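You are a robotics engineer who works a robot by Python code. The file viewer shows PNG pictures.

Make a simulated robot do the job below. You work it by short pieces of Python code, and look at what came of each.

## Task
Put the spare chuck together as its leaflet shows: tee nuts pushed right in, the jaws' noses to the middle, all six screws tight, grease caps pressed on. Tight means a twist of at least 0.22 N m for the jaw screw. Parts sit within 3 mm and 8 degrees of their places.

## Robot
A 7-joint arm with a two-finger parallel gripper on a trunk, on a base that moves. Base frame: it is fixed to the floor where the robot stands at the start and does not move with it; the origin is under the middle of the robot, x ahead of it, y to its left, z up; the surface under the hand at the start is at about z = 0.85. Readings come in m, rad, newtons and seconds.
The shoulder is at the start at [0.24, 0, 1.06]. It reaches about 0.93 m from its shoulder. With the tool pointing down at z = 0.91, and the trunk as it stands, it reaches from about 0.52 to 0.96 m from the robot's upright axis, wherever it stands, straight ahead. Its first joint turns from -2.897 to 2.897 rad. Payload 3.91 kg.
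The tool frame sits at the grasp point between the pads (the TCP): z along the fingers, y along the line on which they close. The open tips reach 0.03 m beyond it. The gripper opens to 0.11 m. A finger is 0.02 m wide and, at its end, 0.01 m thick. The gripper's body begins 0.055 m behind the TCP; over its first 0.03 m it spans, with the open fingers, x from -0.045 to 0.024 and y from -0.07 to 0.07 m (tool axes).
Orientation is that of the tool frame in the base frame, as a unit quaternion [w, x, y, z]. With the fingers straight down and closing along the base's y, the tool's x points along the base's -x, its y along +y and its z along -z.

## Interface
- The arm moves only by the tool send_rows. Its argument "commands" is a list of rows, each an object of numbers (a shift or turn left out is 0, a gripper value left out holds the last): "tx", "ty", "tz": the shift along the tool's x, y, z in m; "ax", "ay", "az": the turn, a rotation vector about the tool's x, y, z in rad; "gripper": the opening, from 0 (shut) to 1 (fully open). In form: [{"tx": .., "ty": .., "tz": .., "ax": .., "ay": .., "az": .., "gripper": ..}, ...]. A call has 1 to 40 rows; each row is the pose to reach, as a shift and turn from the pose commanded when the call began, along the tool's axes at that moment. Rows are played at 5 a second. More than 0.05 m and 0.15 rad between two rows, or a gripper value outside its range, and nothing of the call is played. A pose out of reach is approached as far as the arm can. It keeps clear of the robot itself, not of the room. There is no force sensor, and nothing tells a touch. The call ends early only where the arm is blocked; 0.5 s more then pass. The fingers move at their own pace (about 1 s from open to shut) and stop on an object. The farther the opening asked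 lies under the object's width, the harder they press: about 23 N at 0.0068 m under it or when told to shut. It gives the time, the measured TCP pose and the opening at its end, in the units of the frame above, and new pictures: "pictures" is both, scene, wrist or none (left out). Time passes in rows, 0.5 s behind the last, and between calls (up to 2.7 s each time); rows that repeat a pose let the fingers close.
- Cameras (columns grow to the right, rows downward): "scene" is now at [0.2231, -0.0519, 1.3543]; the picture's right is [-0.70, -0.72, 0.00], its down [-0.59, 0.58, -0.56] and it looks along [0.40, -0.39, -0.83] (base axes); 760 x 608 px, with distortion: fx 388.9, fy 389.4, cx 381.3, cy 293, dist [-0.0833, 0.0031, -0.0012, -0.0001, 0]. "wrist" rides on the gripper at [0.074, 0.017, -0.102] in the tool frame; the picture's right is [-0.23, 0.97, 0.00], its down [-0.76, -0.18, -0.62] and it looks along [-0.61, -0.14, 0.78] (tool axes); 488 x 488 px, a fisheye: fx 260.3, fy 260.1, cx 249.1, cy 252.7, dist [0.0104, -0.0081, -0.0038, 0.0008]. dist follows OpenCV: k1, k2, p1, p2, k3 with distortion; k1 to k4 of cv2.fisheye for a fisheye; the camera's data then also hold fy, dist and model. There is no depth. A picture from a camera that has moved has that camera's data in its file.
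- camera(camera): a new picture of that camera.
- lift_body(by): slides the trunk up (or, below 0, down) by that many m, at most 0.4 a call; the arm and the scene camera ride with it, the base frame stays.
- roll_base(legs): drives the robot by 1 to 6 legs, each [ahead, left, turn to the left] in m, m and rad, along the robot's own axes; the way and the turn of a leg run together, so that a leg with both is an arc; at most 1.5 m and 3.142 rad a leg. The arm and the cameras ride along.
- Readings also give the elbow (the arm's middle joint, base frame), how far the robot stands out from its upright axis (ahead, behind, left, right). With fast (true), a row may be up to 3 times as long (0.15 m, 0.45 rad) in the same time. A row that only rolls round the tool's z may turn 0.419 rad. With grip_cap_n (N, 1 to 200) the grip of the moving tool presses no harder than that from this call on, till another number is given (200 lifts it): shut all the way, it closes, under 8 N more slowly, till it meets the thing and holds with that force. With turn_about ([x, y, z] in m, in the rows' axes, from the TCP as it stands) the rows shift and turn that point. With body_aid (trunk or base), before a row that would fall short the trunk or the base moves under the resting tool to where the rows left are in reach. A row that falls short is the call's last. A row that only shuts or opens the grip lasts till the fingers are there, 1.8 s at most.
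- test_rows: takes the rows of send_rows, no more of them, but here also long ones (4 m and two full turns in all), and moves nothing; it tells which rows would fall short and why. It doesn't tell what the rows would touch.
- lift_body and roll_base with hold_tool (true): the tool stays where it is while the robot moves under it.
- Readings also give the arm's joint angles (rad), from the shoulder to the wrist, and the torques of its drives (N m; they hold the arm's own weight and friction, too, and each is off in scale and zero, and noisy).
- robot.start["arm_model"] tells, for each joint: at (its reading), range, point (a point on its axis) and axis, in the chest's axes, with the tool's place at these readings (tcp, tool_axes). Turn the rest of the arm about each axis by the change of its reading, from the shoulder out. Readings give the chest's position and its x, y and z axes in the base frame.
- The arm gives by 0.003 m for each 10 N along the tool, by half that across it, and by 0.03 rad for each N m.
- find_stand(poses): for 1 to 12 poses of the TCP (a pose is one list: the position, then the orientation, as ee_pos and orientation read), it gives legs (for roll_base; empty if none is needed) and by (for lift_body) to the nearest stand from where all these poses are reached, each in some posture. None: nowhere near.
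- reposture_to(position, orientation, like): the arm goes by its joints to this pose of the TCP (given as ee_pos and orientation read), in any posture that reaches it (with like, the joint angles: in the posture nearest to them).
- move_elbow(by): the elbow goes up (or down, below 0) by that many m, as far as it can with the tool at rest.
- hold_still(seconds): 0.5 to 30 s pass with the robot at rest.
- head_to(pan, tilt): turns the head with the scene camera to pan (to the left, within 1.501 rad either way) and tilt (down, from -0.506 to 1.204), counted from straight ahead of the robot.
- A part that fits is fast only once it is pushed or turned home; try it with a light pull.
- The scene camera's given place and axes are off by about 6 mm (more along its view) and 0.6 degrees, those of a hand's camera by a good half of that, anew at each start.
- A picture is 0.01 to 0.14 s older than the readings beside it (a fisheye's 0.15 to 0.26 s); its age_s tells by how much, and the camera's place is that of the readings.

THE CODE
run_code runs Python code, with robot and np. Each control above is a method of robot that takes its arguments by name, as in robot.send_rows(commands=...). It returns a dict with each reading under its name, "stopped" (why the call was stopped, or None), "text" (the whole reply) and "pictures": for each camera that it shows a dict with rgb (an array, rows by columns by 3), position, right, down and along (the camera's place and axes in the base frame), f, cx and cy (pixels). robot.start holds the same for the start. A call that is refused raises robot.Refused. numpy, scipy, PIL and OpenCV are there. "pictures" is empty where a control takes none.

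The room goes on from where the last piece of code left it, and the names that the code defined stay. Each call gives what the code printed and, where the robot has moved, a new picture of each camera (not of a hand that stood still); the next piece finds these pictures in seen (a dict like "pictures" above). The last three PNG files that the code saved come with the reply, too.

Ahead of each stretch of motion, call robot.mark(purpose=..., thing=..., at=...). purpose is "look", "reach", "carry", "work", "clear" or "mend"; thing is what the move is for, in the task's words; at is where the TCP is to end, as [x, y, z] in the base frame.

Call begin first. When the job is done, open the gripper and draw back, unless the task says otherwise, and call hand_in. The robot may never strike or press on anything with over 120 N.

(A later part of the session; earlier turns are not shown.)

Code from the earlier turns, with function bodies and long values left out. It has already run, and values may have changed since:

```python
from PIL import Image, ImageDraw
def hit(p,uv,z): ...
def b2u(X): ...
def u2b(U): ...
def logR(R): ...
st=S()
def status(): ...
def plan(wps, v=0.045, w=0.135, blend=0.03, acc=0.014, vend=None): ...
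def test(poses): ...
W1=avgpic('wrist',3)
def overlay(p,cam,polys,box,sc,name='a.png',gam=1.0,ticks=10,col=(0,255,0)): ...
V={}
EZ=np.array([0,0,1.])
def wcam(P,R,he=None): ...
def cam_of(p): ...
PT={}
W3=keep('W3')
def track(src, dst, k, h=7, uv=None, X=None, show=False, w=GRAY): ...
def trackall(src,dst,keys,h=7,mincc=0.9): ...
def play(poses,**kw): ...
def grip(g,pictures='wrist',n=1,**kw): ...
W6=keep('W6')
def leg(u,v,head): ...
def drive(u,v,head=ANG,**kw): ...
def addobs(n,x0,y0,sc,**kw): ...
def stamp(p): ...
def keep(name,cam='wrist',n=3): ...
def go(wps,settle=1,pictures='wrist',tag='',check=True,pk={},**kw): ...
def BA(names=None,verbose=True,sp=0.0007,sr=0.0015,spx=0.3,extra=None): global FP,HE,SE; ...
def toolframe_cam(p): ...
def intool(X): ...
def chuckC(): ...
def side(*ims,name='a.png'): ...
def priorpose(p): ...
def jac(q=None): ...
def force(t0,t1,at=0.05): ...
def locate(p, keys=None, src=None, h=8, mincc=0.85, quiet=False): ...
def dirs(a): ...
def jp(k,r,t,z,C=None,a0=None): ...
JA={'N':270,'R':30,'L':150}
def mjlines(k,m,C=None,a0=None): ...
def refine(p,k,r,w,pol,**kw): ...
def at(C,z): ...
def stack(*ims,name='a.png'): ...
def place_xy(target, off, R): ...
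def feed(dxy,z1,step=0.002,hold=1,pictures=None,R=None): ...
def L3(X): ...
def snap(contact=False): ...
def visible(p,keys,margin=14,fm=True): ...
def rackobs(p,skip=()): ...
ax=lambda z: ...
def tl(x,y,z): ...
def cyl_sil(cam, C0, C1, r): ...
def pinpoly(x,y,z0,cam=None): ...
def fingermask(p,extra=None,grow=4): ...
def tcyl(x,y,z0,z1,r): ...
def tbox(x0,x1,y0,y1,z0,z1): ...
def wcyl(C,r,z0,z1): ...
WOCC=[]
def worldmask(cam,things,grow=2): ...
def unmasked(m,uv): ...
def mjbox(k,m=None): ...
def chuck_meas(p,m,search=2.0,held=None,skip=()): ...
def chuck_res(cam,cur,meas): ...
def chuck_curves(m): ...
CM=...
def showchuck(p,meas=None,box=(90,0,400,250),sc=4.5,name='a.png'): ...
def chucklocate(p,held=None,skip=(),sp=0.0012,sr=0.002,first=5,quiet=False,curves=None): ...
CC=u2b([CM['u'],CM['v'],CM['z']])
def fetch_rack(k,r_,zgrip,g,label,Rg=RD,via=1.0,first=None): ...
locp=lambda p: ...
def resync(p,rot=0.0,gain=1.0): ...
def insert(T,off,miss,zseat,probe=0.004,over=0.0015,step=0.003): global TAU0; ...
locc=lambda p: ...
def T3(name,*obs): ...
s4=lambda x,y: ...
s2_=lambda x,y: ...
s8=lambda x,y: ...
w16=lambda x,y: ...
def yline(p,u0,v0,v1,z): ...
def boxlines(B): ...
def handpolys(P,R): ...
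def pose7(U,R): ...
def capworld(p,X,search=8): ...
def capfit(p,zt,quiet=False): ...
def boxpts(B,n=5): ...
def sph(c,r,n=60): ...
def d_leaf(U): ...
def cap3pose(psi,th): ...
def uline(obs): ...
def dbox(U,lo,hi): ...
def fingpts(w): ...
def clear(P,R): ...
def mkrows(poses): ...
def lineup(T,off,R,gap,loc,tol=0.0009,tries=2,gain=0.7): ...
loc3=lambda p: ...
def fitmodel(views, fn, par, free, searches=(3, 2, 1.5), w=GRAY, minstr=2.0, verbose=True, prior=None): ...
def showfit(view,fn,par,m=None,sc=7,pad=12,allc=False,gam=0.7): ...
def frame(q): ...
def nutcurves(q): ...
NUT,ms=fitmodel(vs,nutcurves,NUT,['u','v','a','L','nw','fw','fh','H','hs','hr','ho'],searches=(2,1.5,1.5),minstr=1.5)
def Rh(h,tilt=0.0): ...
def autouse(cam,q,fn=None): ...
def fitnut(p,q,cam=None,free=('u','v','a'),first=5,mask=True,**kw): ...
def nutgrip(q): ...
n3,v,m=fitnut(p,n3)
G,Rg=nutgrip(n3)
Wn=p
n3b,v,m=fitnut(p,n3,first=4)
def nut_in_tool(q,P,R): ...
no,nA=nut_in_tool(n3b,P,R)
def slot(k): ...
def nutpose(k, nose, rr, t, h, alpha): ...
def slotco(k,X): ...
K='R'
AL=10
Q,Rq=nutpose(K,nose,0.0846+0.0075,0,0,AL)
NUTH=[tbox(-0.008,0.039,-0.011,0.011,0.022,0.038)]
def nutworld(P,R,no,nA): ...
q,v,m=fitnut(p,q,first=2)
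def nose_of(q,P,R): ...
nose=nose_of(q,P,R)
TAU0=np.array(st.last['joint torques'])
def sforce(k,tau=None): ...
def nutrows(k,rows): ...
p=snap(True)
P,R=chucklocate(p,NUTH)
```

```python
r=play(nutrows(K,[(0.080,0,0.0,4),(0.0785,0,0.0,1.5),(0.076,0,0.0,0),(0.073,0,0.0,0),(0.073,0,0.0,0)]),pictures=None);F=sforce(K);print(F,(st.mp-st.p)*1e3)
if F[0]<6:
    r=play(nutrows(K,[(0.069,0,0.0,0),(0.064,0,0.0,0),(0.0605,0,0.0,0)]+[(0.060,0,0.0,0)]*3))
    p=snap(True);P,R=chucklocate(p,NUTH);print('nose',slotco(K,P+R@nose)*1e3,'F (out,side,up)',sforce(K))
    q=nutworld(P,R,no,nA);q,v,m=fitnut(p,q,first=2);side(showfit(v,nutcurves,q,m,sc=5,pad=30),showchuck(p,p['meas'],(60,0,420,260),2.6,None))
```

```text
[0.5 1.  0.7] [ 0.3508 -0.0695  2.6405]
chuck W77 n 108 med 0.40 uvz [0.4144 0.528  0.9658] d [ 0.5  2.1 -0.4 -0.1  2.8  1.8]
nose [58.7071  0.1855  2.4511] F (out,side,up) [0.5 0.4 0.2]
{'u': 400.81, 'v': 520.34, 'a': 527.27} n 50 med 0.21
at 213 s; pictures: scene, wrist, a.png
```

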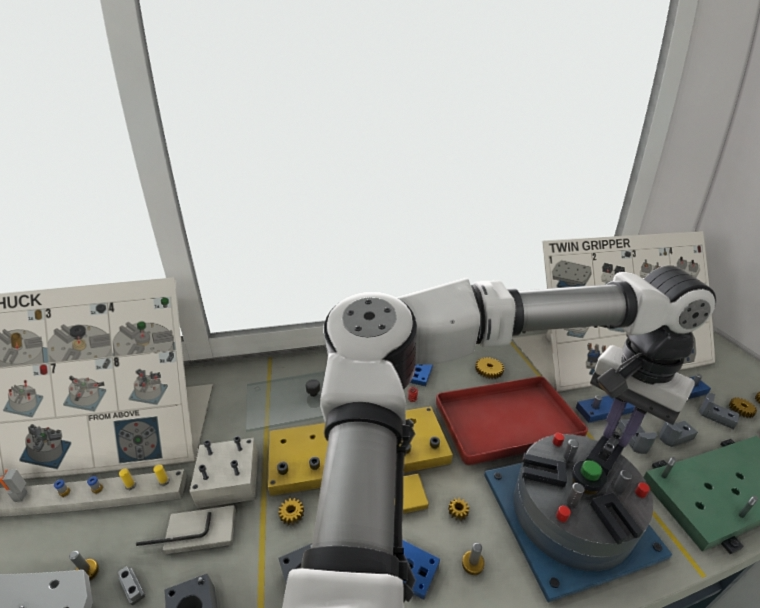

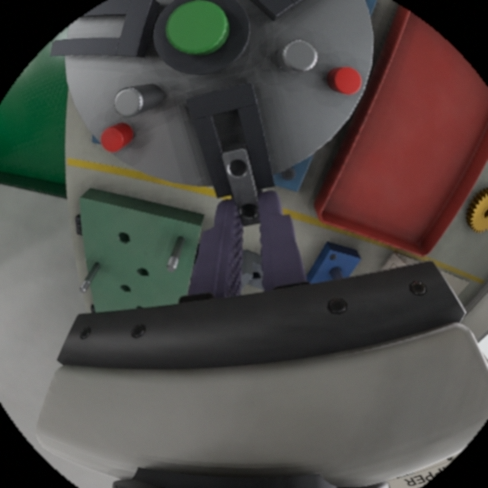

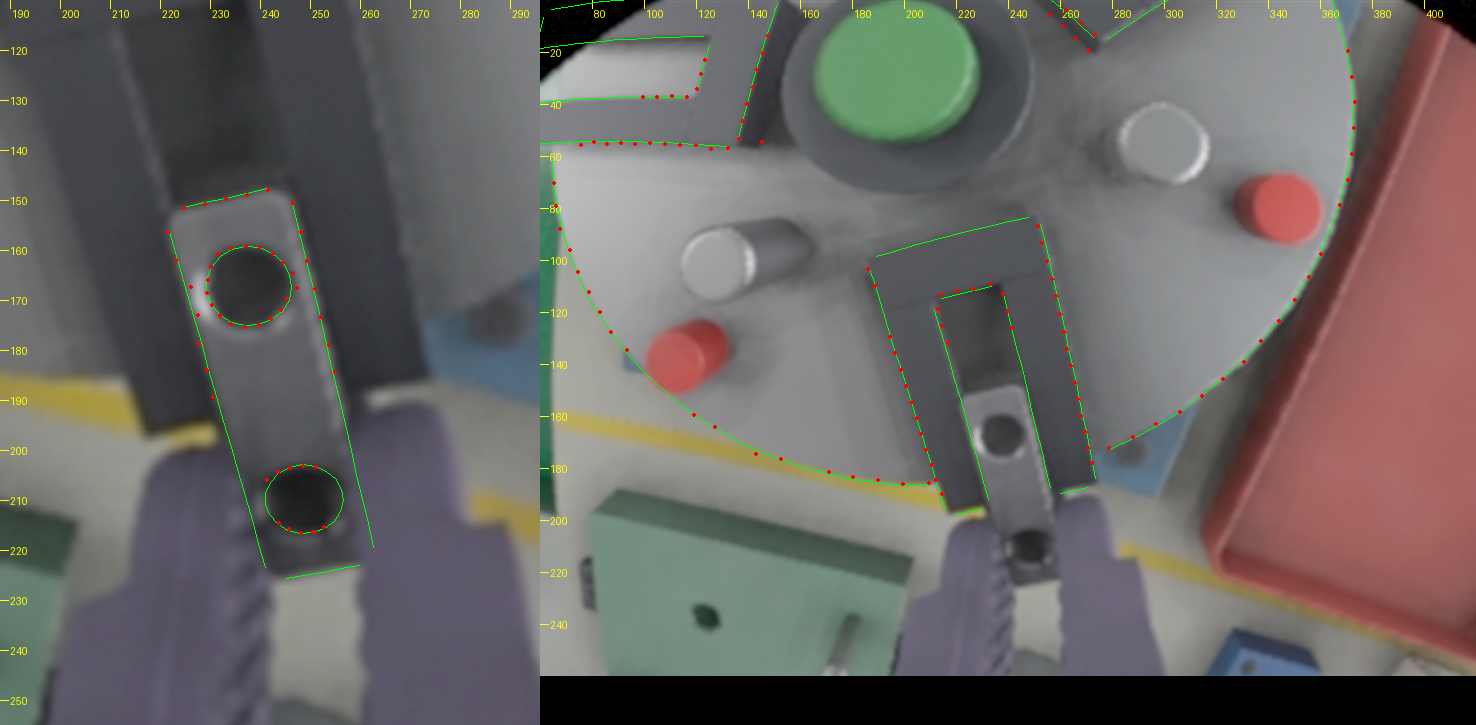

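```python
def tcp_slot(k,rfront,h,t=0.0):
    # TCP with the fingers' front face at radius rfront and the tips h over the face
    er,et,ang=slot(k);return CC+(rfront+0.0106)*er+t*et+(h+0.030)*EZ,Rh(ang)
def pushhome(k,p):
    global TAU0
    resync(p,0.5,1.0);robot.mark(purpose="work",thing="tee nut",at=L3(tcp_slot(k,0.0846,0.006)[0]))
    play([(st.p,st.R,0.19)],pictures=None)
    play([(*tcp_slot(k,0.094,0.008),0.19),(*tcp_slot(k,0.1065,0.007),0.19),(*tcp_slot(k,0.107,0.006),0.0),(*tcp_slot(k,0.107,0.006),0.0)],pictures=None);TAU0=np.array(st.last['joint torques']);print('  w',st.w)
    play([(*tcp_slot(k,x,0.006),0.0) for x in (0.102,0.095,0.089,0.086,0.084,0.083,0.083,0.083,0.083)])
    p=snap(True);P,R=chucklocate(p,[tbox(0.0,0.058,-0.007,0.007,0.02,0.026)]);print('  finger front',slotco(k,P+R@[0.0106,0,0.03])*1e3,'F',sforce(k));return p
def nut_in_slot(k,p,r=0.0625,free=('u','v','a')):
    er,et,ang=slot(k);U=b2u(CC+r*er);q=dict(NUT,u=U[0],v=U[1],z=U[2],a=np.radians(ang));q,v,m=fitnut(p,q,first=4,free=free,verbose=False)
    O,A=frame(q);print('  nut centre in slot',k,slotco(k,O)*1e3,'angle %.2f'%(np.degrees(q['a'])-ang),'n',sum(len(x[1]) for x in m));return q,v,m
p=pushhome(K,p);q,v,m=nut_in_slot(K,p);showfit(v,nutcurves,q,m,sc=6,pad=30).save('a.png')
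```

```text
w 0.0
chuck W78 n 79 med 0.23 uvz [0.4126 0.5273 0.9614] d [-0.   1.2 -0.3 -0.2  0.7  0.3]
  finger front [83.8456  0.1558  4.7689] F [ 0.3 -0.1  0.6]
  nut centre in slot R [63.3761  0.0793  0.    ] angle 0.04 n 59
at 217 s; pictures: scene, wrist, a.png
```

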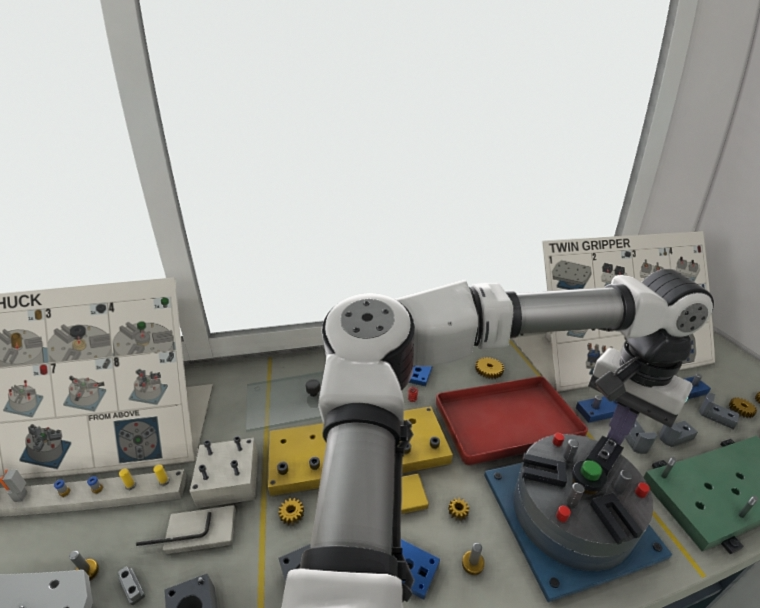

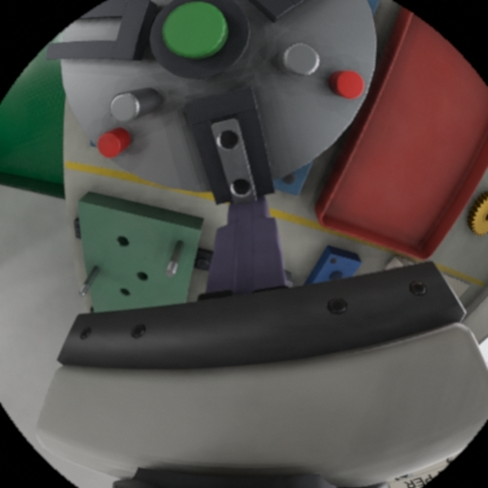

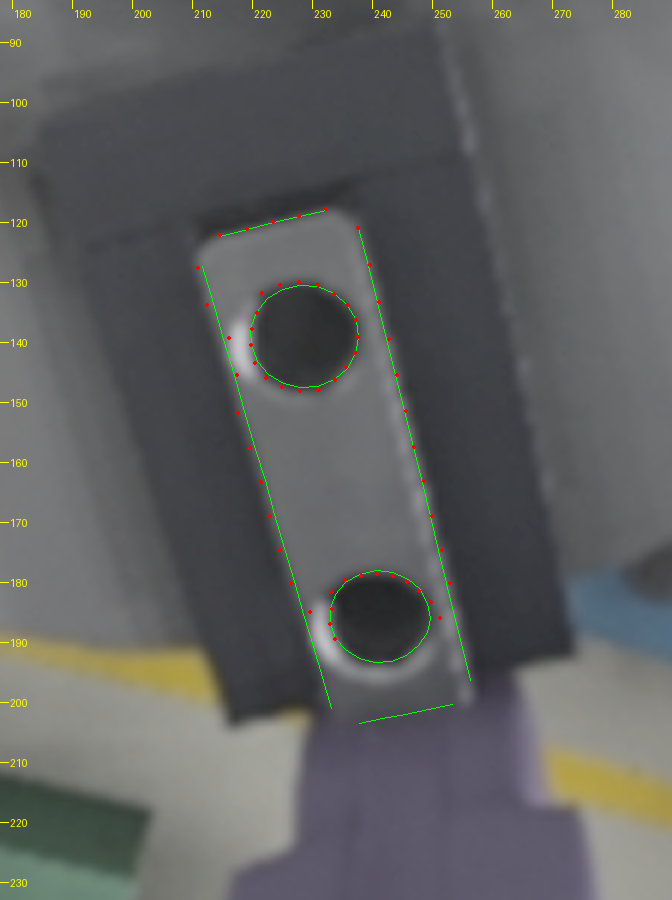

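```python
play([(*tcp_slot(K,x,0.006),0.0) for x in (0.0815,0.080,0.080,0.080,0.080)])
p=snap(True);P,R=chucklocate(p,[tbox(0.0,0.058,-0.007,0.007,0.02,0.026)]);print('  finger front',slotco(K,P+R@[0.0106,0,0.03])*1e3,'F',sforce(K))
q,v,m=nut_in_slot(K,p);q2,_,_=nut_in_slot(K,p,free=('u','v','a','z'));showfit(v,nutcurves,q,m,sc=6,pad=30).save('a.png');WnR=p
```

```text
chuck W79 n 81 med 0.24 uvz [0.4113 0.5263 0.9615] d [ 0.4  0.5  0.5 -0.1  1.1  0.5]
  finger front [82.3287 -0.0663  4.7661] F [ 4.6 -0.9  0.2]
  nut centre in slot R [61.8945 -0.0157  0.    ] angle 0.07 n 59
  nut centre in slot R [61.4786  0.2523  2.1557] angle 0.29 n 57
at 218 s; pictures: scene, wrist, a.png
```

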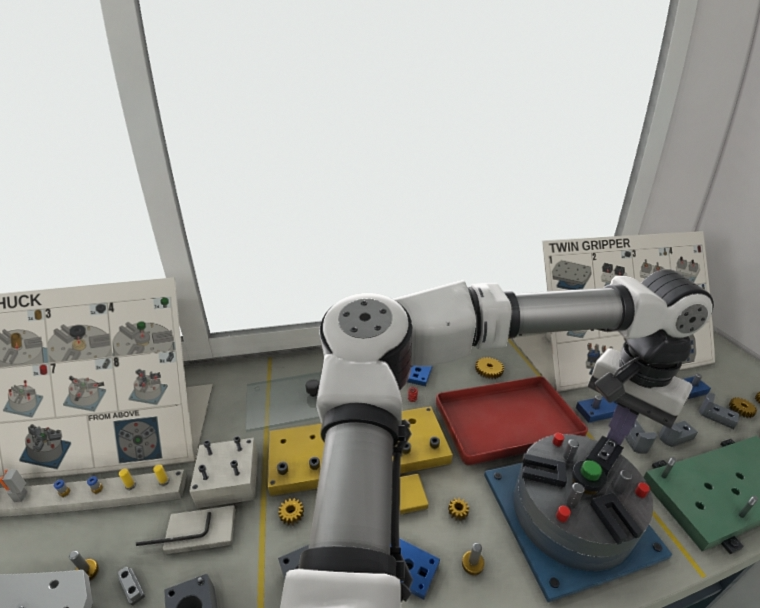

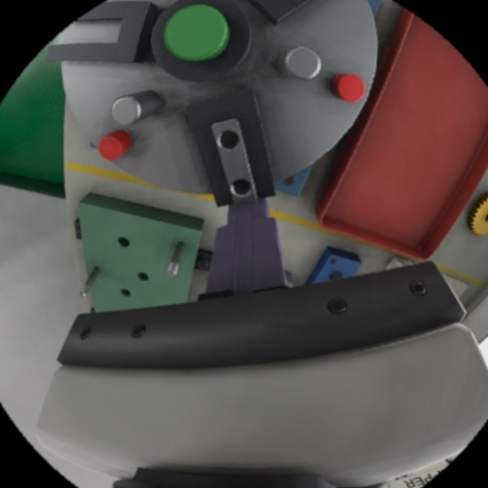

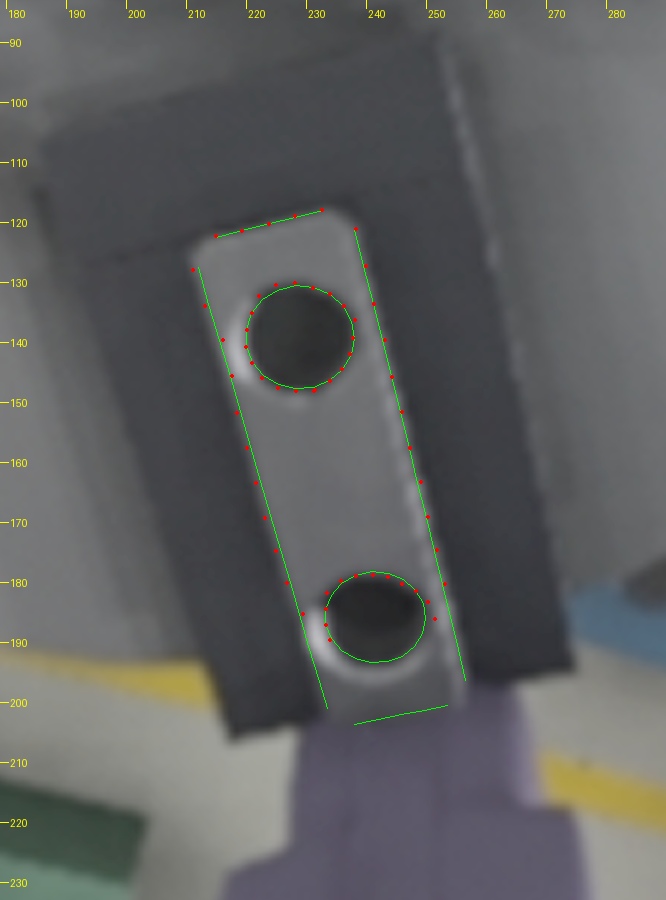

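```python
for q_,uvs in ((W1,[(81,178.5),(60,159)]),(W6,[(109.5,95),(109,72)]),(W3,[(43.5,224),(17,200)])): print([b2u(hit(cam_of(q_),uv,0.910))[:2] for uv in uvs])
n2=dict(NUT,u=-0.2655,v=0.4975,a=np.radians(126))
n2,v,m=fitnut(V['W73'],n2,first=4)
E0=b2u(hit(cam_of(W1),(81,178.5),0.910))[:2];E1=b2u(hit(cam_of(W1),(60,159),0.910))[:2]
O=np.array([n2['u'],n2['v']]);ex=np.array([np.cos(n2['a']),np.sin(n2['a'])]);ey=np.array([-ex[1],ex[0]])
print('plate corners in nut frame (along, left)',[(np.round((E-O)@ex,4),np.round((E-O)@ey,4)) for E in (E0,E1)])
# finger outline in the closed picture
tc0=wcam(np.zeros(3),np.eye(3));qq=V['W78']
overlay(qq,tc0,[np.array([[0.0095,s*t,z] for z,t in((0.03,0.010),(0.011,0.014),(0.009,0.019),(-0.02,0.021),(-0.055,0.024))]) for s in(-1,1)],(190,180,310,310),6,'a.png',0.7)
```

```text
[array([-0.3008,  0.493 ]), array([-0.2858,  0.4635])]
[array([-0.2996,  0.4903]), array([-0.2909,  0.47  ])]
[array([-0.3023,  0.4923]), array([-0.2865,  0.4632])]
{'u': -262.87, 'v': 498.74, 'a': 2183.99} n 78 med 0.25
plate corners in nut frame (along, left) [(np.float64(0.0171), np.float64(0.0343)), (np.float64(-0.0157), np.float64(0.0391))]
at 218 s; pictures: a.png
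```

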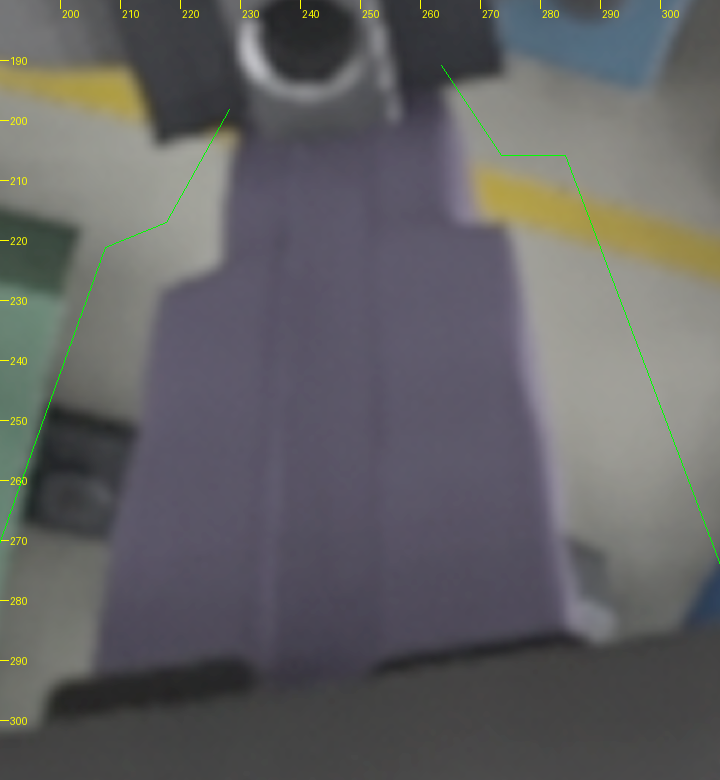

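```python
import inspect
names=['go','plan','test','play','grip','feed','force','lineup','insert','place_xy','at','drive','reset_cmd','resync','snap','keep','priorpose','wcam','chucklocate','showchuck','rackobs','fetch_rack','locate','fitcircle','fitmodel','showfit','frame','nutcurves','fitnut','slot','slotco','jp','dirs','circ','seg','tcyl','tbox','wcyl','sph','fingermask','proj','ray','hit','tri','crop','overlay','omap','sharpen','side','stack','nutgrip','nut_in_tool','nutpose','nutworld','nose_of','nutrows','sforce','pushhome','tcp_slot','nut_in_slot','Rh','cam_of','scam','toolframe_cam','intool','tl','status','L3','track','trackall']
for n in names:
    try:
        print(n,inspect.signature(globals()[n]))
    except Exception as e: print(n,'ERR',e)
status()
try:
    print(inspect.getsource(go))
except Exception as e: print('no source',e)
```

```text
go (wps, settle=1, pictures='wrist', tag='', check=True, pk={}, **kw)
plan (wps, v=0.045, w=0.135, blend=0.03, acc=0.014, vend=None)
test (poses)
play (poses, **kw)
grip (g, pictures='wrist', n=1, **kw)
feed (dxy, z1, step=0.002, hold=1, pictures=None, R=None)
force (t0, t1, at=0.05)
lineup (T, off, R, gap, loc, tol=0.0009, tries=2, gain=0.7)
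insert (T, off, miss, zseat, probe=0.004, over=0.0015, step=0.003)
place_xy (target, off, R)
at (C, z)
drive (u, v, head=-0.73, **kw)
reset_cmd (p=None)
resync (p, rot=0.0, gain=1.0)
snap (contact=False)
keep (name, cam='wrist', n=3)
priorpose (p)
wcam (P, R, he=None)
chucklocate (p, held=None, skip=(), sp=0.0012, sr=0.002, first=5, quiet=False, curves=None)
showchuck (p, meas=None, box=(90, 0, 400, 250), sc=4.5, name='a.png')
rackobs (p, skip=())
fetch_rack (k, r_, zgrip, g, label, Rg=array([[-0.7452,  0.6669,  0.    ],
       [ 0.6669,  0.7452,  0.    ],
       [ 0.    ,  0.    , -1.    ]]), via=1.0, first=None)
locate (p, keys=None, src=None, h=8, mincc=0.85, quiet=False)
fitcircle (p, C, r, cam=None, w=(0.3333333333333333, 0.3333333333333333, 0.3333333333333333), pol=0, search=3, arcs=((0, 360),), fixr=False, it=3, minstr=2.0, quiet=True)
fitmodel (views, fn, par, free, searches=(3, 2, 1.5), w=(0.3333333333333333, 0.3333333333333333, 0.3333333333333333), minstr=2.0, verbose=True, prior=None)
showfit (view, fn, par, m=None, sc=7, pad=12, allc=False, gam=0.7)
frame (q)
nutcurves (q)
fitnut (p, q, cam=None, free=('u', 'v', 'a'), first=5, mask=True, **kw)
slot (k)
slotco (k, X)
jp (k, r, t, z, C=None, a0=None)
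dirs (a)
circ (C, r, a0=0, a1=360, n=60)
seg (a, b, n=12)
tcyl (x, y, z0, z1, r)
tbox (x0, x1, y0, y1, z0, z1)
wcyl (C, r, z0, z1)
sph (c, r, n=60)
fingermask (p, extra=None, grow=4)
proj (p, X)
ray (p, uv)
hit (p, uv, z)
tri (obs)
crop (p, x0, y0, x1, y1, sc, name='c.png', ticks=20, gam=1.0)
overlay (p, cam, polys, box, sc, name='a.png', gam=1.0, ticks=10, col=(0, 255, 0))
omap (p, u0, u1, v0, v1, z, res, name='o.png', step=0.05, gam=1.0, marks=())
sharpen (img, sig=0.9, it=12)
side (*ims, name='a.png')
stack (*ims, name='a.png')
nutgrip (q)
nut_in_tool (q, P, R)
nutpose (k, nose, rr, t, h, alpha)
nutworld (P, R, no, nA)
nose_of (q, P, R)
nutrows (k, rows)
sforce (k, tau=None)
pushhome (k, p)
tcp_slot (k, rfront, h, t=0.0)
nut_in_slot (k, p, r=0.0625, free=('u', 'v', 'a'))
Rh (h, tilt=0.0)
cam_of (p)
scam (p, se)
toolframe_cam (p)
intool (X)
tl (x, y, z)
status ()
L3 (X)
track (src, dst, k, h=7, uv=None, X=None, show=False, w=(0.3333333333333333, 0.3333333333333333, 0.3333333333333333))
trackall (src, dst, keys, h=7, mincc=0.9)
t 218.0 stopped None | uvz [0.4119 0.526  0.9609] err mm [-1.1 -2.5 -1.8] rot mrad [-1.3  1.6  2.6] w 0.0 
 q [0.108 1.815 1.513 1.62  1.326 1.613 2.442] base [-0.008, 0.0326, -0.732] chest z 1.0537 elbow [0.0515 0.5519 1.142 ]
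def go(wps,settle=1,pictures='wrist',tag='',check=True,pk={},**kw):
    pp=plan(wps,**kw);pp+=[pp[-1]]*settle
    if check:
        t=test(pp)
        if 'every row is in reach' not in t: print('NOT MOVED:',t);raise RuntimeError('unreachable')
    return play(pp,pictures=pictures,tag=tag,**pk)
at 218 s; pictures: none, as the robot has not moved
```

```python
print('n2',n2); print('NUT',NUT); print('CM',CM); print('nose',nose); print('NUTH',NUTH); print(len(WOCC)); print(list(V.keys())); print({k:np.round(b2u(v),4).tolist() for k,v in PT.items()})
```

```text
n2 {'u': -0.2628691479542344, 'v': 0.4987398764674727, 'z': 0.85, 'a': 2.183993609485936, 'L': 0.044, 'nw': 0.0123, 'fw': 0.0175, 'fh': 0.004932497952491567, 'H': 0.012985860034555935, 'hs': 0.025, 'hr': 0.004231314145938608, 'ho': 0.0}
NUT {'u': -0.5740332639737571, 'v': 0.45224729438464023, 'z': 0.85, 'a': 0.0009364474626841352, 'L': 0.044, 'nw': 0.0123, 'fw': 0.0175, 'fh': 0.004932497952491567, 'H': 0.012985860034555935, 'hs': 0.025, 'hr': 0.004231314145938608, 'ho': 0.0}
CM {'u': 0.3310251337904684, 'v': 0.4795701054425206, 'z': 0.926694277804135, 'a0': 0.2296255678406295, 'R': 0.08397101054178449, 'r0': 0.02923818030847259, 'r1': 0.04038639363147122, 'r2': 0.08456752196386866, 'hw': 0.015851939259079503, 'sw': 0.006438502439304722, 'h': 0.011595161478054375}
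nose [0.0376 0.0005 0.0368]
NUTH [array([[-0.008, -0.011,  0.022],
       [-0.008, -0.011,  0.038],
       [-0.008,  0.011,  0.022],
       [-0.008,  0.011,  0.038],
       [ 0.039, -0.011,  0.022],
       [ 0.039, -0.011,  0.038],
       [ 0.039,  0.011,  0.022],
       [ 0.039,  0.011,  0.038]])]
8
['w0', 'L1', 'W1', 'W2', 'S5', 'S4', 'W2b', 'S6', 'W3', 'S7', 'W4', 'W5', 'W6', 'W7', 'S8', 'W8', 'S9', 'W9', 'S10', 'W10', 'S11', 'W11', 'W12', 'W13', 'W14', 'W15', 'S12', 'W16', 'S13', 'W17', 'W18', 'S14', 'W19', 'W20', 'W21', 'W22', 'W23', 'W24', 'S15', 'W25', 'W26', 'W27', 'W28', 'W29', 'S16', 'W30', 'W31', 'W32', 'W33', 'W34', 'W35', 'W36', 'W37', 'W38', 'W39', 'W40', 'W41', 'W42', 'W43', 'W44', 'W45', 'W46', 'W47', 'W48', 'W49', 'S17', 'W50', 'W51', 'W52', 'W53', 'S18', 'W54', 'W55', 'W56', 'W57', 'S19', 'Sa', 'W58', 'S20', 'W59', 'W60', 'W61', 'W62', 'W63', 'W64', 'W65', 'S21', 'W66', 'W67', 'W68', 'W69', 'W70', 'W71', 'W72', 'W73', 'W74', 'W75', 'W76', 'W77', 'W78', 'W79']
{'corner': [-0.4597, 0.4921, 0.9096], 'gear': [-0.6021, 0.5441, 0.8613], 'h1': [-0.4297, 0.4768, 0.9097], 'h2': [-0.3292, 0.4771, 0.9098], 'h3': [-0.4046, 0.447, 0.9098], 'h4': [-0.3041, 0.4474, 0.9098], 'h5': [-0.3544, 0.4132, 0.9098], 'h6': [-0.3296, 0.3833, 0.9098], 'h7': [-0.4546, 0.4128, 0.9098], 'h8': [-0.4293, 0.3828, 0.9098], 'n1a': [-0.5616, 0.4519, 0.8628], 'n1b': [-0.5873, 0.4519, 0.8628], 'shaft': [-0.3297, 0.5238, 0.8914], 'bush': [-0.5167, 0.5474, 0.8833], 'bp0': [0.0829, 0.465, 0.8588], 'bp1': [0.0748, 0.4943, 0.8588], 'bp2': [0.0526, 0.468, 0.8588], 'bp3': [0.1131, 0.4619, 0.8588], 'bp4': [0.091, 0.436, 0.8588], 'g3': [0.1737, 0.525, 0.8612], 'bFL': [0.2506, 0.5588, 0.8612], 'bNL': [0.2516, 0.3992, 0.8611], 'bore': [0.3302, 0.4786, 0.9269], 'cap1': [0.1903, 0.4024, 0.8598], 'cov': [0.0847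, 0.6878, 0.88], 'dot': [0.04, 0.5486, 0.8689], 'g2': [-0.0613, 0.5691, 0.8619], 'niF': [0.3303, 0.5505, 0.9334], 'niL': [0.2705, 0.4451, 0.9334], 'niR': [0.3918, 0.4457, 0.9335], 'p1': [-0.0697, 0.6877, 0.9004], 'p2': [-0.022, 0.6878, 0.9004], 'p3': [0.0259, 0.6881, 0.9004], 'phF': [0.3304, 0.5209, 0.9269], 'phL': [0.2945, 0.458, 0.9269], 'phR': [0.367, 0.4584, 0.9269], 'rk1': [-0.0861, 0.612, 0.8699], 's1': [-0.0699, 0.6277, 0.8834], 's2': [-0.0217, 0.628, 0.8834], 's3': [0.0262, 0.6282, 0.8834], 's4': [0.0741, 0.6285, 0.8834], 's5': [0.1221, 0.6287, 0.8834], 'sh2': [0.1654, 0.4502, 0.8931], 'bNR': [0.4116, 0.4003, 0.8612], 's6': [0.17, 0.629, 0.8834], 'kb1': [0.1327, 0.5924, 0.8593], 'plug': [0.1496, 0.6879, 0.8828], 'rc1': [0.1934, 0.6069, 0.8699], 'rc2': [0.1932, 0.7168, 0.8699], 'rk2': [0.1861, 0.709, 0.87]}
at 218 s; pictures: none, as the robot has not moved
```

```python
Image.fromarray(V['W79']['rgb']).resize((976,976),Image.BICUBIC).save('a.png')
```

```text
at 218 s; pictures: a.png
```

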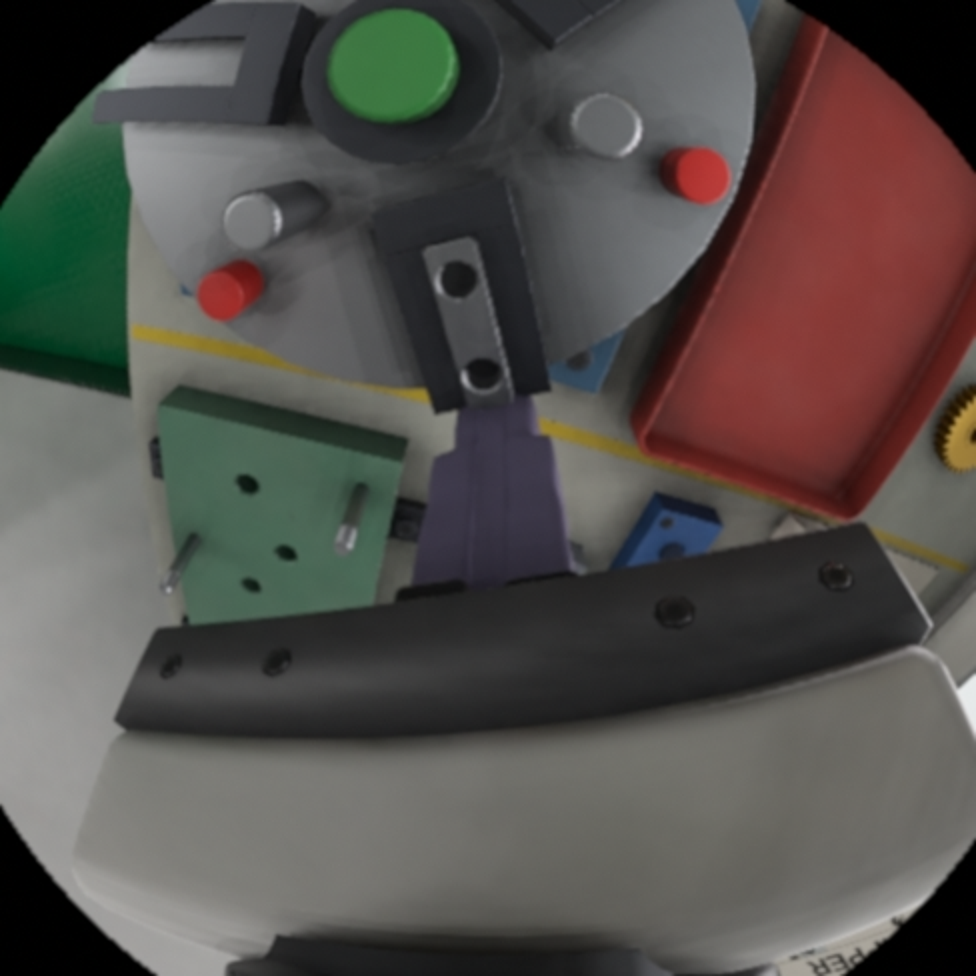

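```python
G,Rg=nutgrip(n2);print(b2u(G))
robot.mark(purpose="clear",thing="tee nut",at=L3(at(tcp_slot('R',0.092,0.006)[0],1.02)))
Pb=tcp_slot('R',0.094,0.008)[0]
wps=[(Pb,st.R,0.0,0.012),(at(Pb,1.035),st.R,0.2),(at(G,1.035),Rg,0.2),(at(G,0.912),Rg,0.2,0.03)]
pp=plan(wps,blend=0.05);print(len(pp),test(pp))
for x in pp: print(b2u(x[0]),round(x[2],2))
```

```text
[-0.2718  0.5114  0.8867]
24 every row is in reach
[0.4183 0.5304 0.9648] 0.0
[0.4214 0.5322 0.9777] 0.04
[0.421  0.5322 1.0069] 0.12
[0.4037 0.5317 1.032 ] 0.2
[0.3617 0.5304 1.035 ] 0.2
[0.3167 0.5291 1.035 ] 0.2
[0.2718 0.5277 1.035 ] 0.2
[0.2268 0.5264 1.035 ] 0.2
[0.1819 0.525  1.035 ] 0.2
[0.1369 0.5237 1.035 ] 0.2
[0.092  0.5223 1.035 ] 0.2
[0.047 0.521 1.035] 0.2
[0.0021 0.5196 1.035 ] 0.2
[-0.0429  0.5183  1.035 ] 0.2
[-0.0878  0.5169  1.035 ] 0.2
[-0.1328  0.5156  1.035 ] 0.2
[-0.1777  0.5142  1.035 ] 0.2
[-0.2227  0.5129  1.035 ] 0.2
[-0.2547  0.5119  1.0264] 0.2
[-0.2679  0.5115  1.0091] 0.2
[-0.2718  0.5114  0.983 ] 0.2
[-0.2718  0.5114  0.9531] 0.2
[-0.2718  0.5114  0.926 ] 0.2
[-0.2718  0.5114  0.912 ] 0.2
at 218 s; pictures: scene, wrist
```

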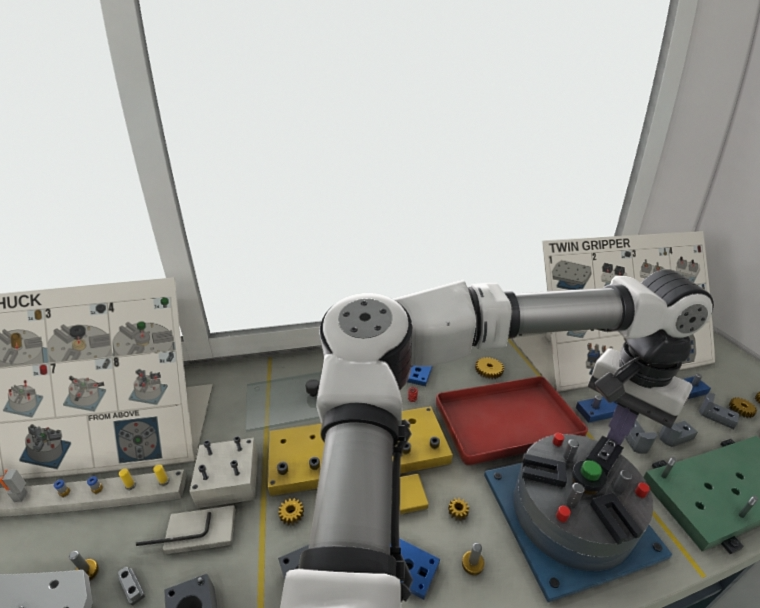

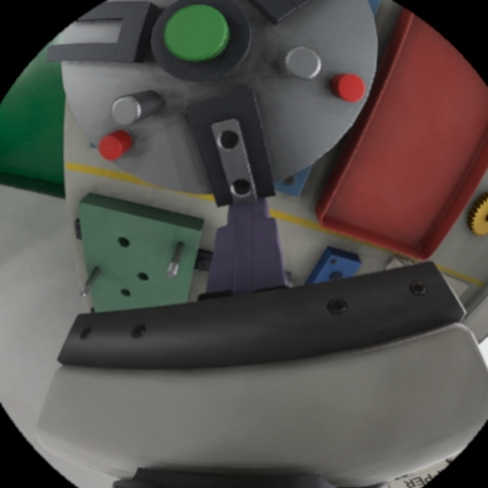

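```python
play(pp[:2],pictures=None) if False else None
robot.mark(purpose="reach",thing="tee nut",at=L3(G))
play(pp+[pp[-1]]*3,pictures='wrist');status()
p=snap();P,R=priorpose(p);p['pose']=(P-[0,0,0.0007],R)
q,v,m=fitnut(p,n2);print(q['u']-n2['u'],q['v']-n2['v'],np.degrees(q['a']))
side(showfit(v,nutcurves,q,m,sc=6),Image.fromarray(p['rgb']).resize((732,732)))
```

```text
t 223.5 stopped None | uvz [-0.2701  0.5123  0.9108] err mm [-0.4 -1.9 -1.2] rot mrad [-1.9  2.1  0.7] w 0.022 
 q [-1.789  1.698  1.459  2.176  1.403  1.588  2.131] base [-0.008, 0.0326, -0.732] chest z 1.0551 elbow [-0.3744  0.1647  1.1047]
{'u': -264.92, 'v': 496.87, 'a': 2172.86} n 66 med 0.25
-0.0020536067469457686 -0.0018746007256520425 124.49588464542994
at 224 s; pictures: scene, wrist, a.png
```

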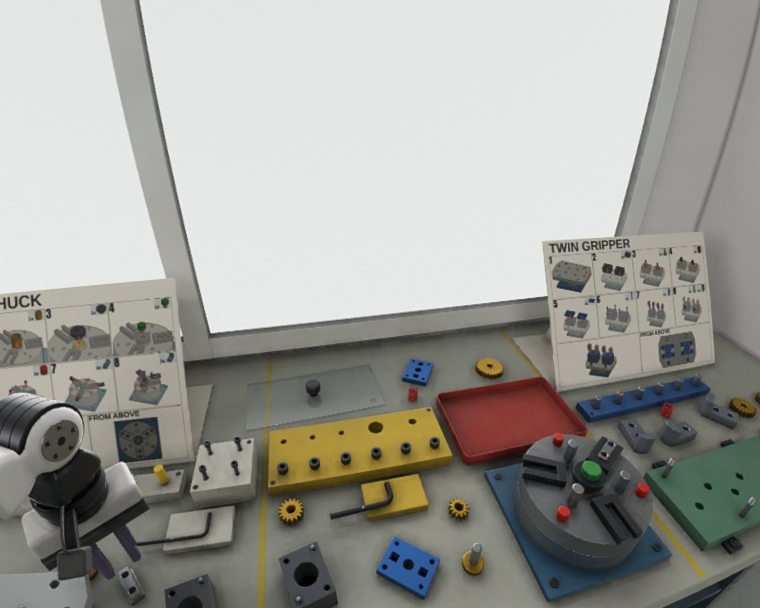

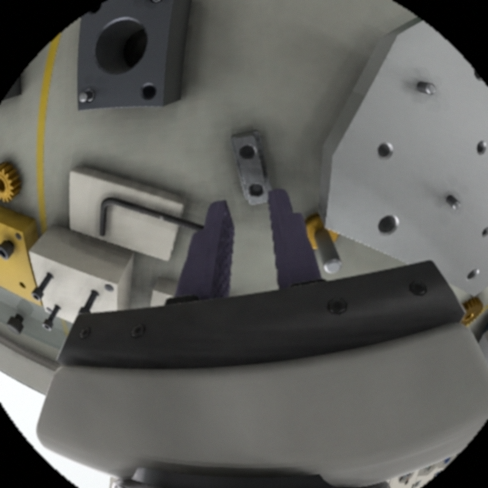

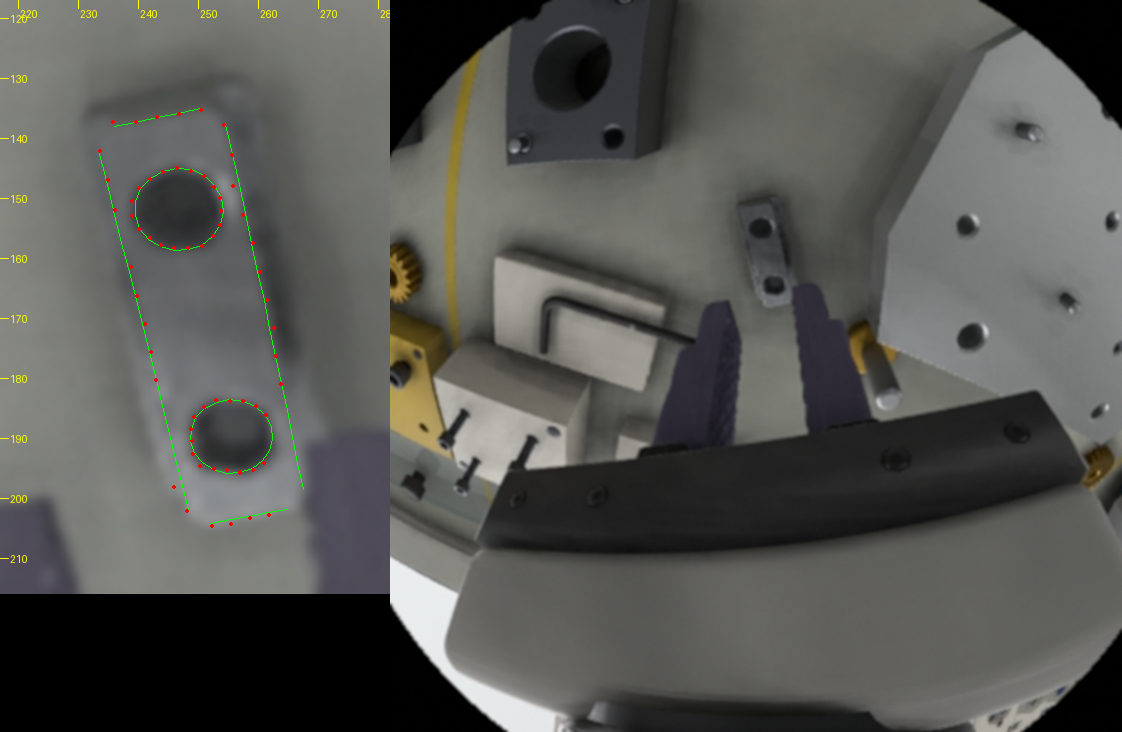

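```python
n2=q;print(resync(p,0.7)*1e3);G,Rg=nutgrip(q)
go([(at(G,0.900),Rg,0.2,0.008),(G,Rg,0.2,0.008)],settle=0,acc=0.008,pictures=None,check=False);status()
grip(0.0,n=2);print(st.w)
p=snap();P,R=priorpose(p);p['pose']=(P-[0,0,0.0007],R);P,R=p['pose']
q,v,m=fitnut(p,n2);no,nA=nut_in_tool(q,P,R);nose=nose_of(q,P,R);print(no*1e3,nose*1e3,nA)
side(showfit(v,nutcurves,q,m,sc=6),Image.fromarray(p['rgb']).resize((732,732)))
```

```text
[-0.5123 -1.7174 -1.0462]
t 224.7 stopped None | uvz [-0.2746  0.5107  0.8874] err mm [1.4 0.  0.7] rot mrad [-2.   0.1 -6.1] w 0.022 
 q [-1.798  1.669  1.513  2.18   1.457  1.562  2.159] base [-0.008, 0.0326, -0.732] chest z 1.0552 elbow [-0.3769  0.1659  1.0916]
0.0119
{'u': -265.3, 'v': 496.54, 'a': 2200.54} n 51 med 0.29
[17.0608 -0.0246 36.8585] [39.0498 -0.721  36.8479] [[-0.9995  0.0317 -0.0005]
 [ 0.0317  0.9995  0.0001]
 [ 0.0005  0.0001 -1.    ]]
at 226 s; pictures: scene, wrist, a.png
```

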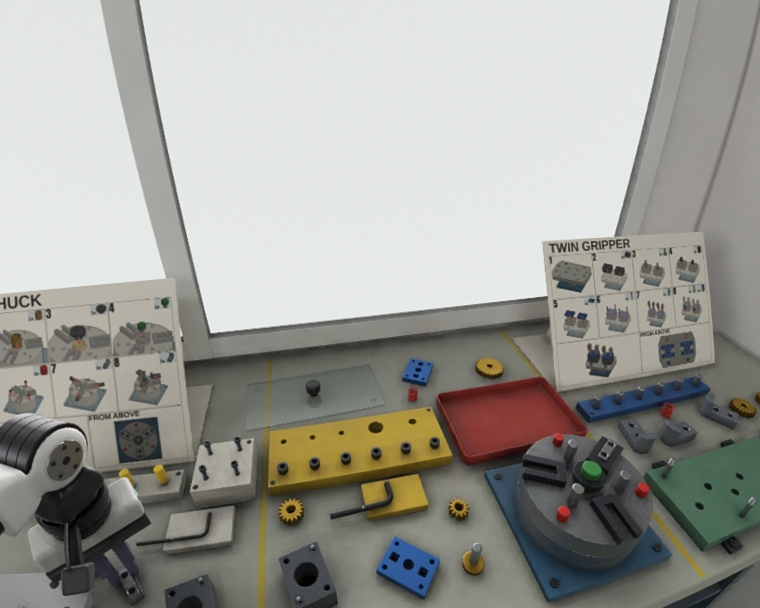

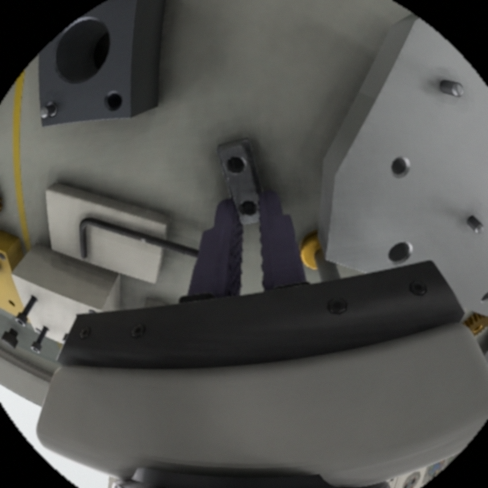

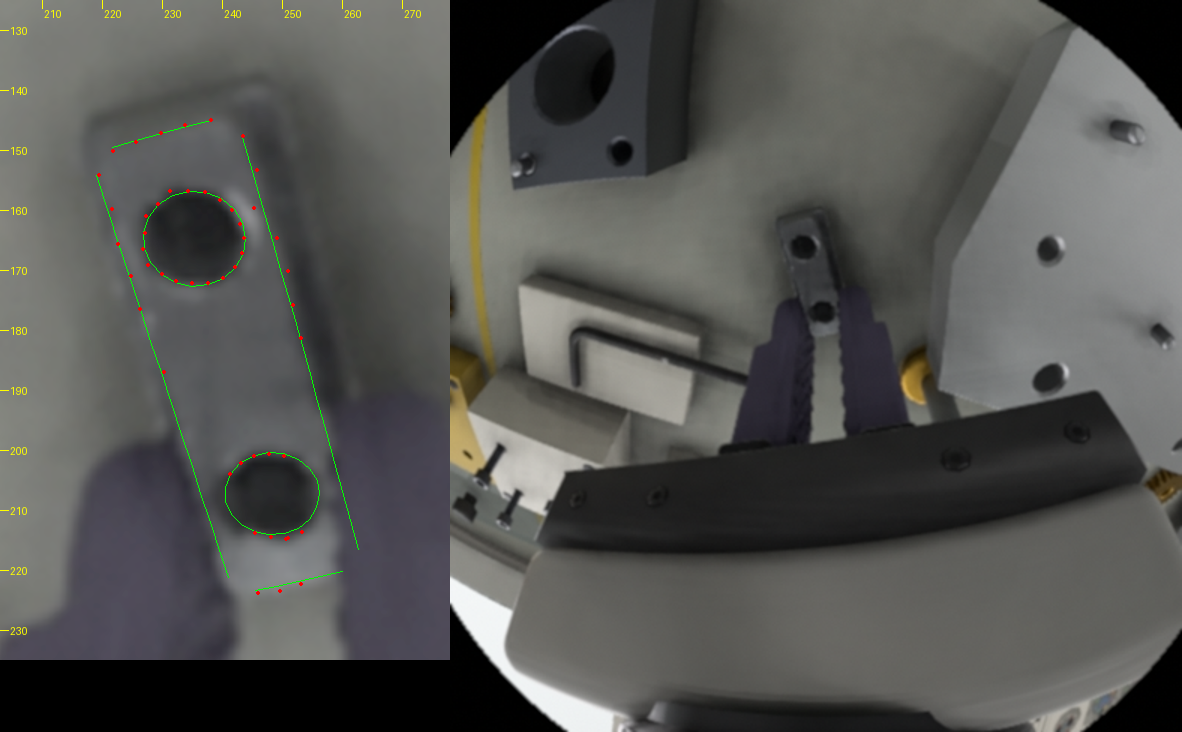

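```python
K='L';resync(p,0.5)
Pm,Rm=nutpose(K,nose,0.0935,0,0.001,10);print(b2u(Pm))
robot.mark(purpose="carry",thing="tee nut",at=L3(nutpose(K,nose,0.060,0,0,0)[0]))
wps=[(st.p+[0,0,0.02],None,None,0.015),(at(st.p,1.01),None,None),(at(Pm,1.01),Rm,None),(Pm,Rm,None,0.015)]
go(wps,settle=3,blend=0.05);status()
p=snap();P,R=chucklocate(p,NUTH);q=nutworld(P,R,no,nA);q,v,m=fitnut(p,q);nose=nose_of(q,P,R);no,nA=nut_in_tool(q,P,R)
print('nose',nose*1e3,'in slot',slotco(K,P+R@nose)*1e3,'ang',np.degrees(q['a'])-slot(K)[2],'pitch',np.degrees(q['b']));print(nA)
side(showchuck(p,p['meas'],sc=3.5,name=None),showfit(v,nutcurves,q,m,sc=6))
```

```text
[0.2217 0.5413 0.9708]
t 230.6 stopped None | uvz [0.221  0.5403 0.9704] err mm [-0.2  1.2 -0.4] rot mrad [ 2.   2.5 -2.6] w 0.0119 
 q [-0.368  1.93   1.449  2.054  1.262  1.669  0.398] base [-0.008, 0.0326, -0.732] chest z 1.0516 elbow [-0.1069  0.5364  1.1832]
chuck W82 n 78 med 0.48 uvz [0.2228 0.5404 0.9697] d [-0.9 -0.8 -0.7  2.   0.5 -2.2]
{'u': 231.84, 'v': 535.31, 'a': 2614.37} n 52 med 0.33
nose [38.9407 -0.1972 36.869 ] in slot [92.1019  1.0302 -0.0689] ang -0.437100124998409 pitch 9.90303544761977
[[-1.     -0.0039 -0.0005]
 [-0.0039  1.      0.0063]
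 [ 0.0004  0.0063 -1.    ]]
at 231 s; pictures: scene, wrist, a.png
```

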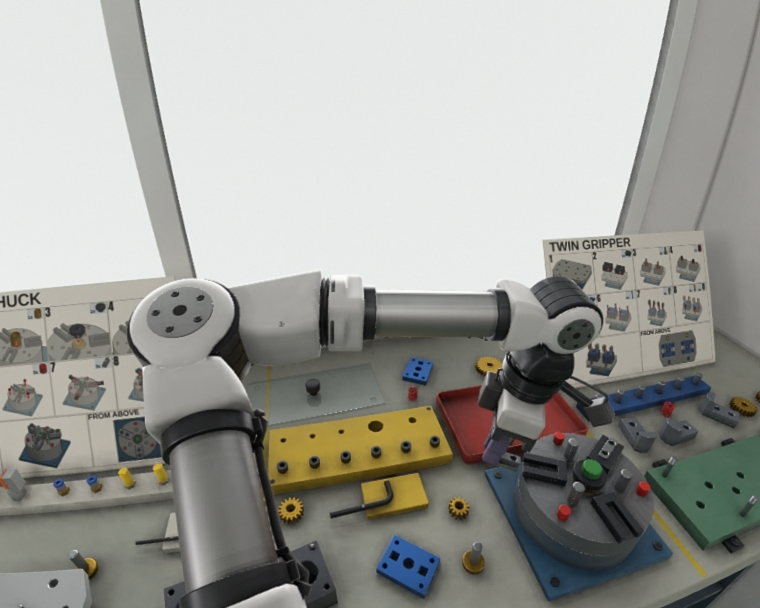

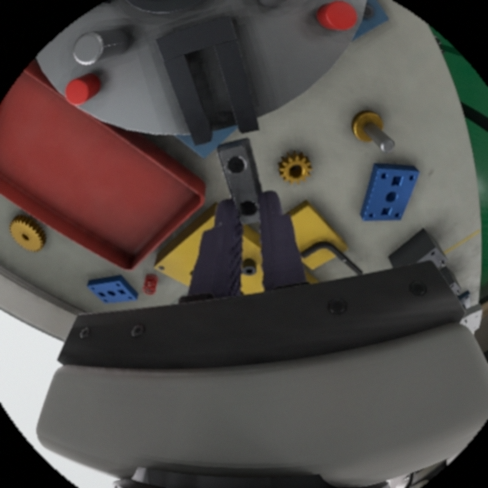

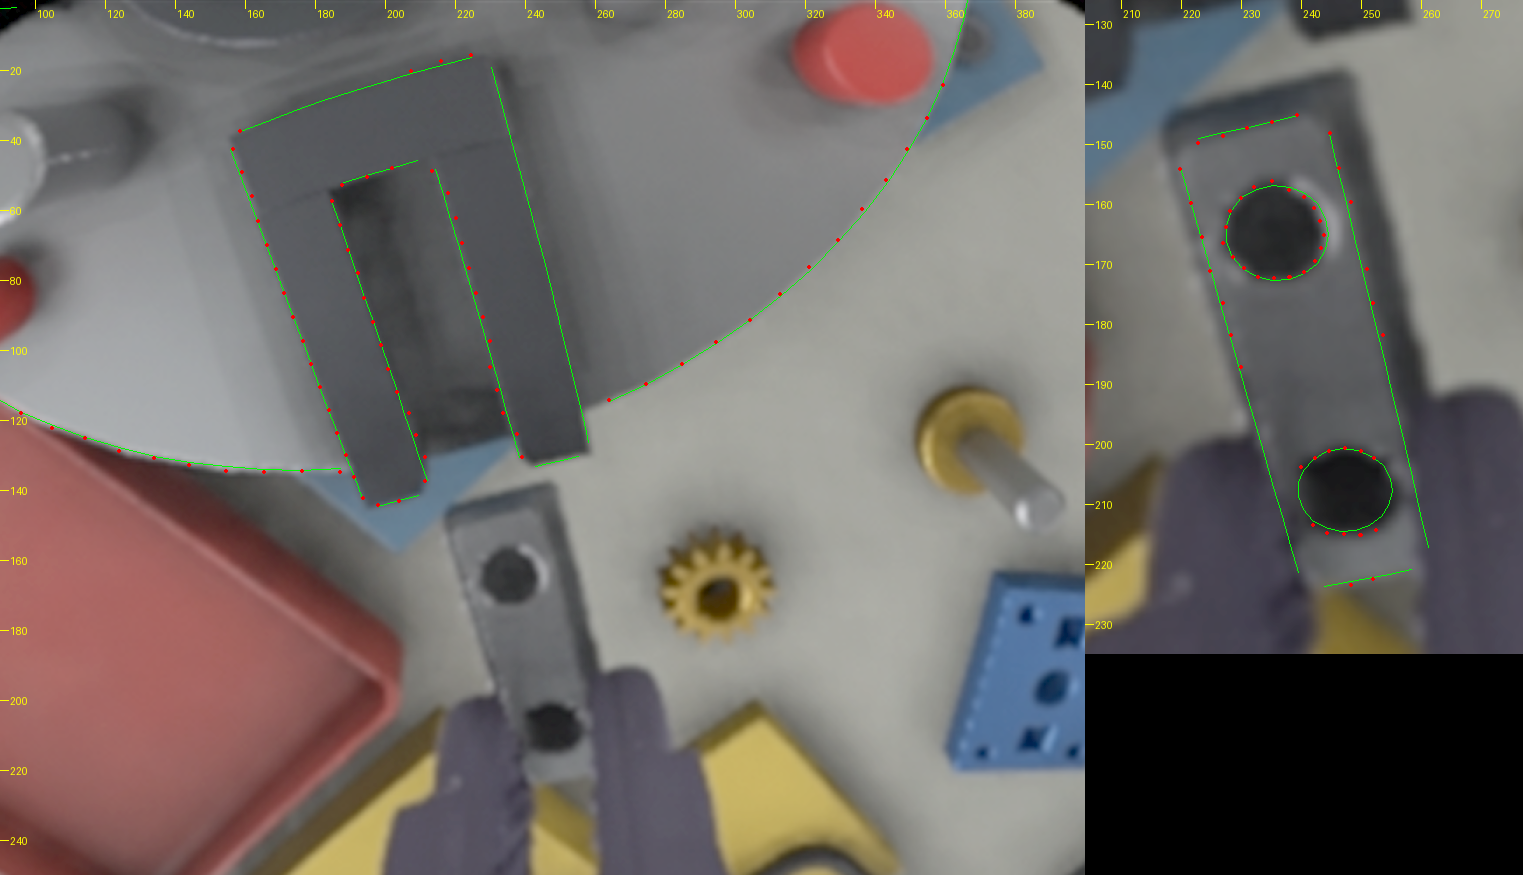

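```python
print(resync(p,0.7,0.8)*1e3);TAU0=np.array(st.last['joint torques'])
play(nutrows(K,[(0.0895,0,0.0003,10),(0.087,0,0.0002,10),(0.0845,0,0.0002,9),(0.0825,0,0.0002,8),(0.081,0,0.0002,7),(0.081,0,0.0002,7),(0.081,0,0.0002,7)]));status();print('F',sforce(K))
p=snap(True);P,R=chucklocate(p,NUTH);q=nutworld(P,R,no,nA);q,v,m=fitnut(p,q);ns=nose_of(q,P,R)
print('nose',ns*1e3,'in slot',slotco(K,P+R@ns)*1e3,'ang',np.degrees(q['a'])-slot(K)[2],'pitch',np.degrees(q['b']))
side(showchuck(p,p['meas'],sc=3.5,name=None),showfit(v,nutcurves,q,m,sc=6))
```

```text
[-1.1661 -0.1838 -0.8851]
t 232.1 stopped None | uvz [0.2282 0.5387 0.9679] err mm [ 3.5  0.6 -0.3] rot mrad [  4.4 -12.9   2.8] w 0.0119 
 q [-0.365  1.915  1.442  2.053  1.258  1.649  0.389] base [-0.0079, 0.0326, -0.732] chest z 1.0517 elbow [-0.1112  0.5371  1.1738]
F [9.8 1.7 2.2]
chuck W83 n 89 med 0.43 uvz [0.2288 0.5382 0.9684] d [-0.3 -0.8 -0.   1.3  0.4 -1. ]
{'u': 239.16, 'v': 532.48, 'a': 2628.66} n 52 med 0.33
nose [38.9629 -0.3235 36.8658] in slot [84.2134 -0.4541 -0.1305] ang 0.38146427663548366 pitch 7.767131604352967
at 232 s; pictures: scene, wrist, a.png
```

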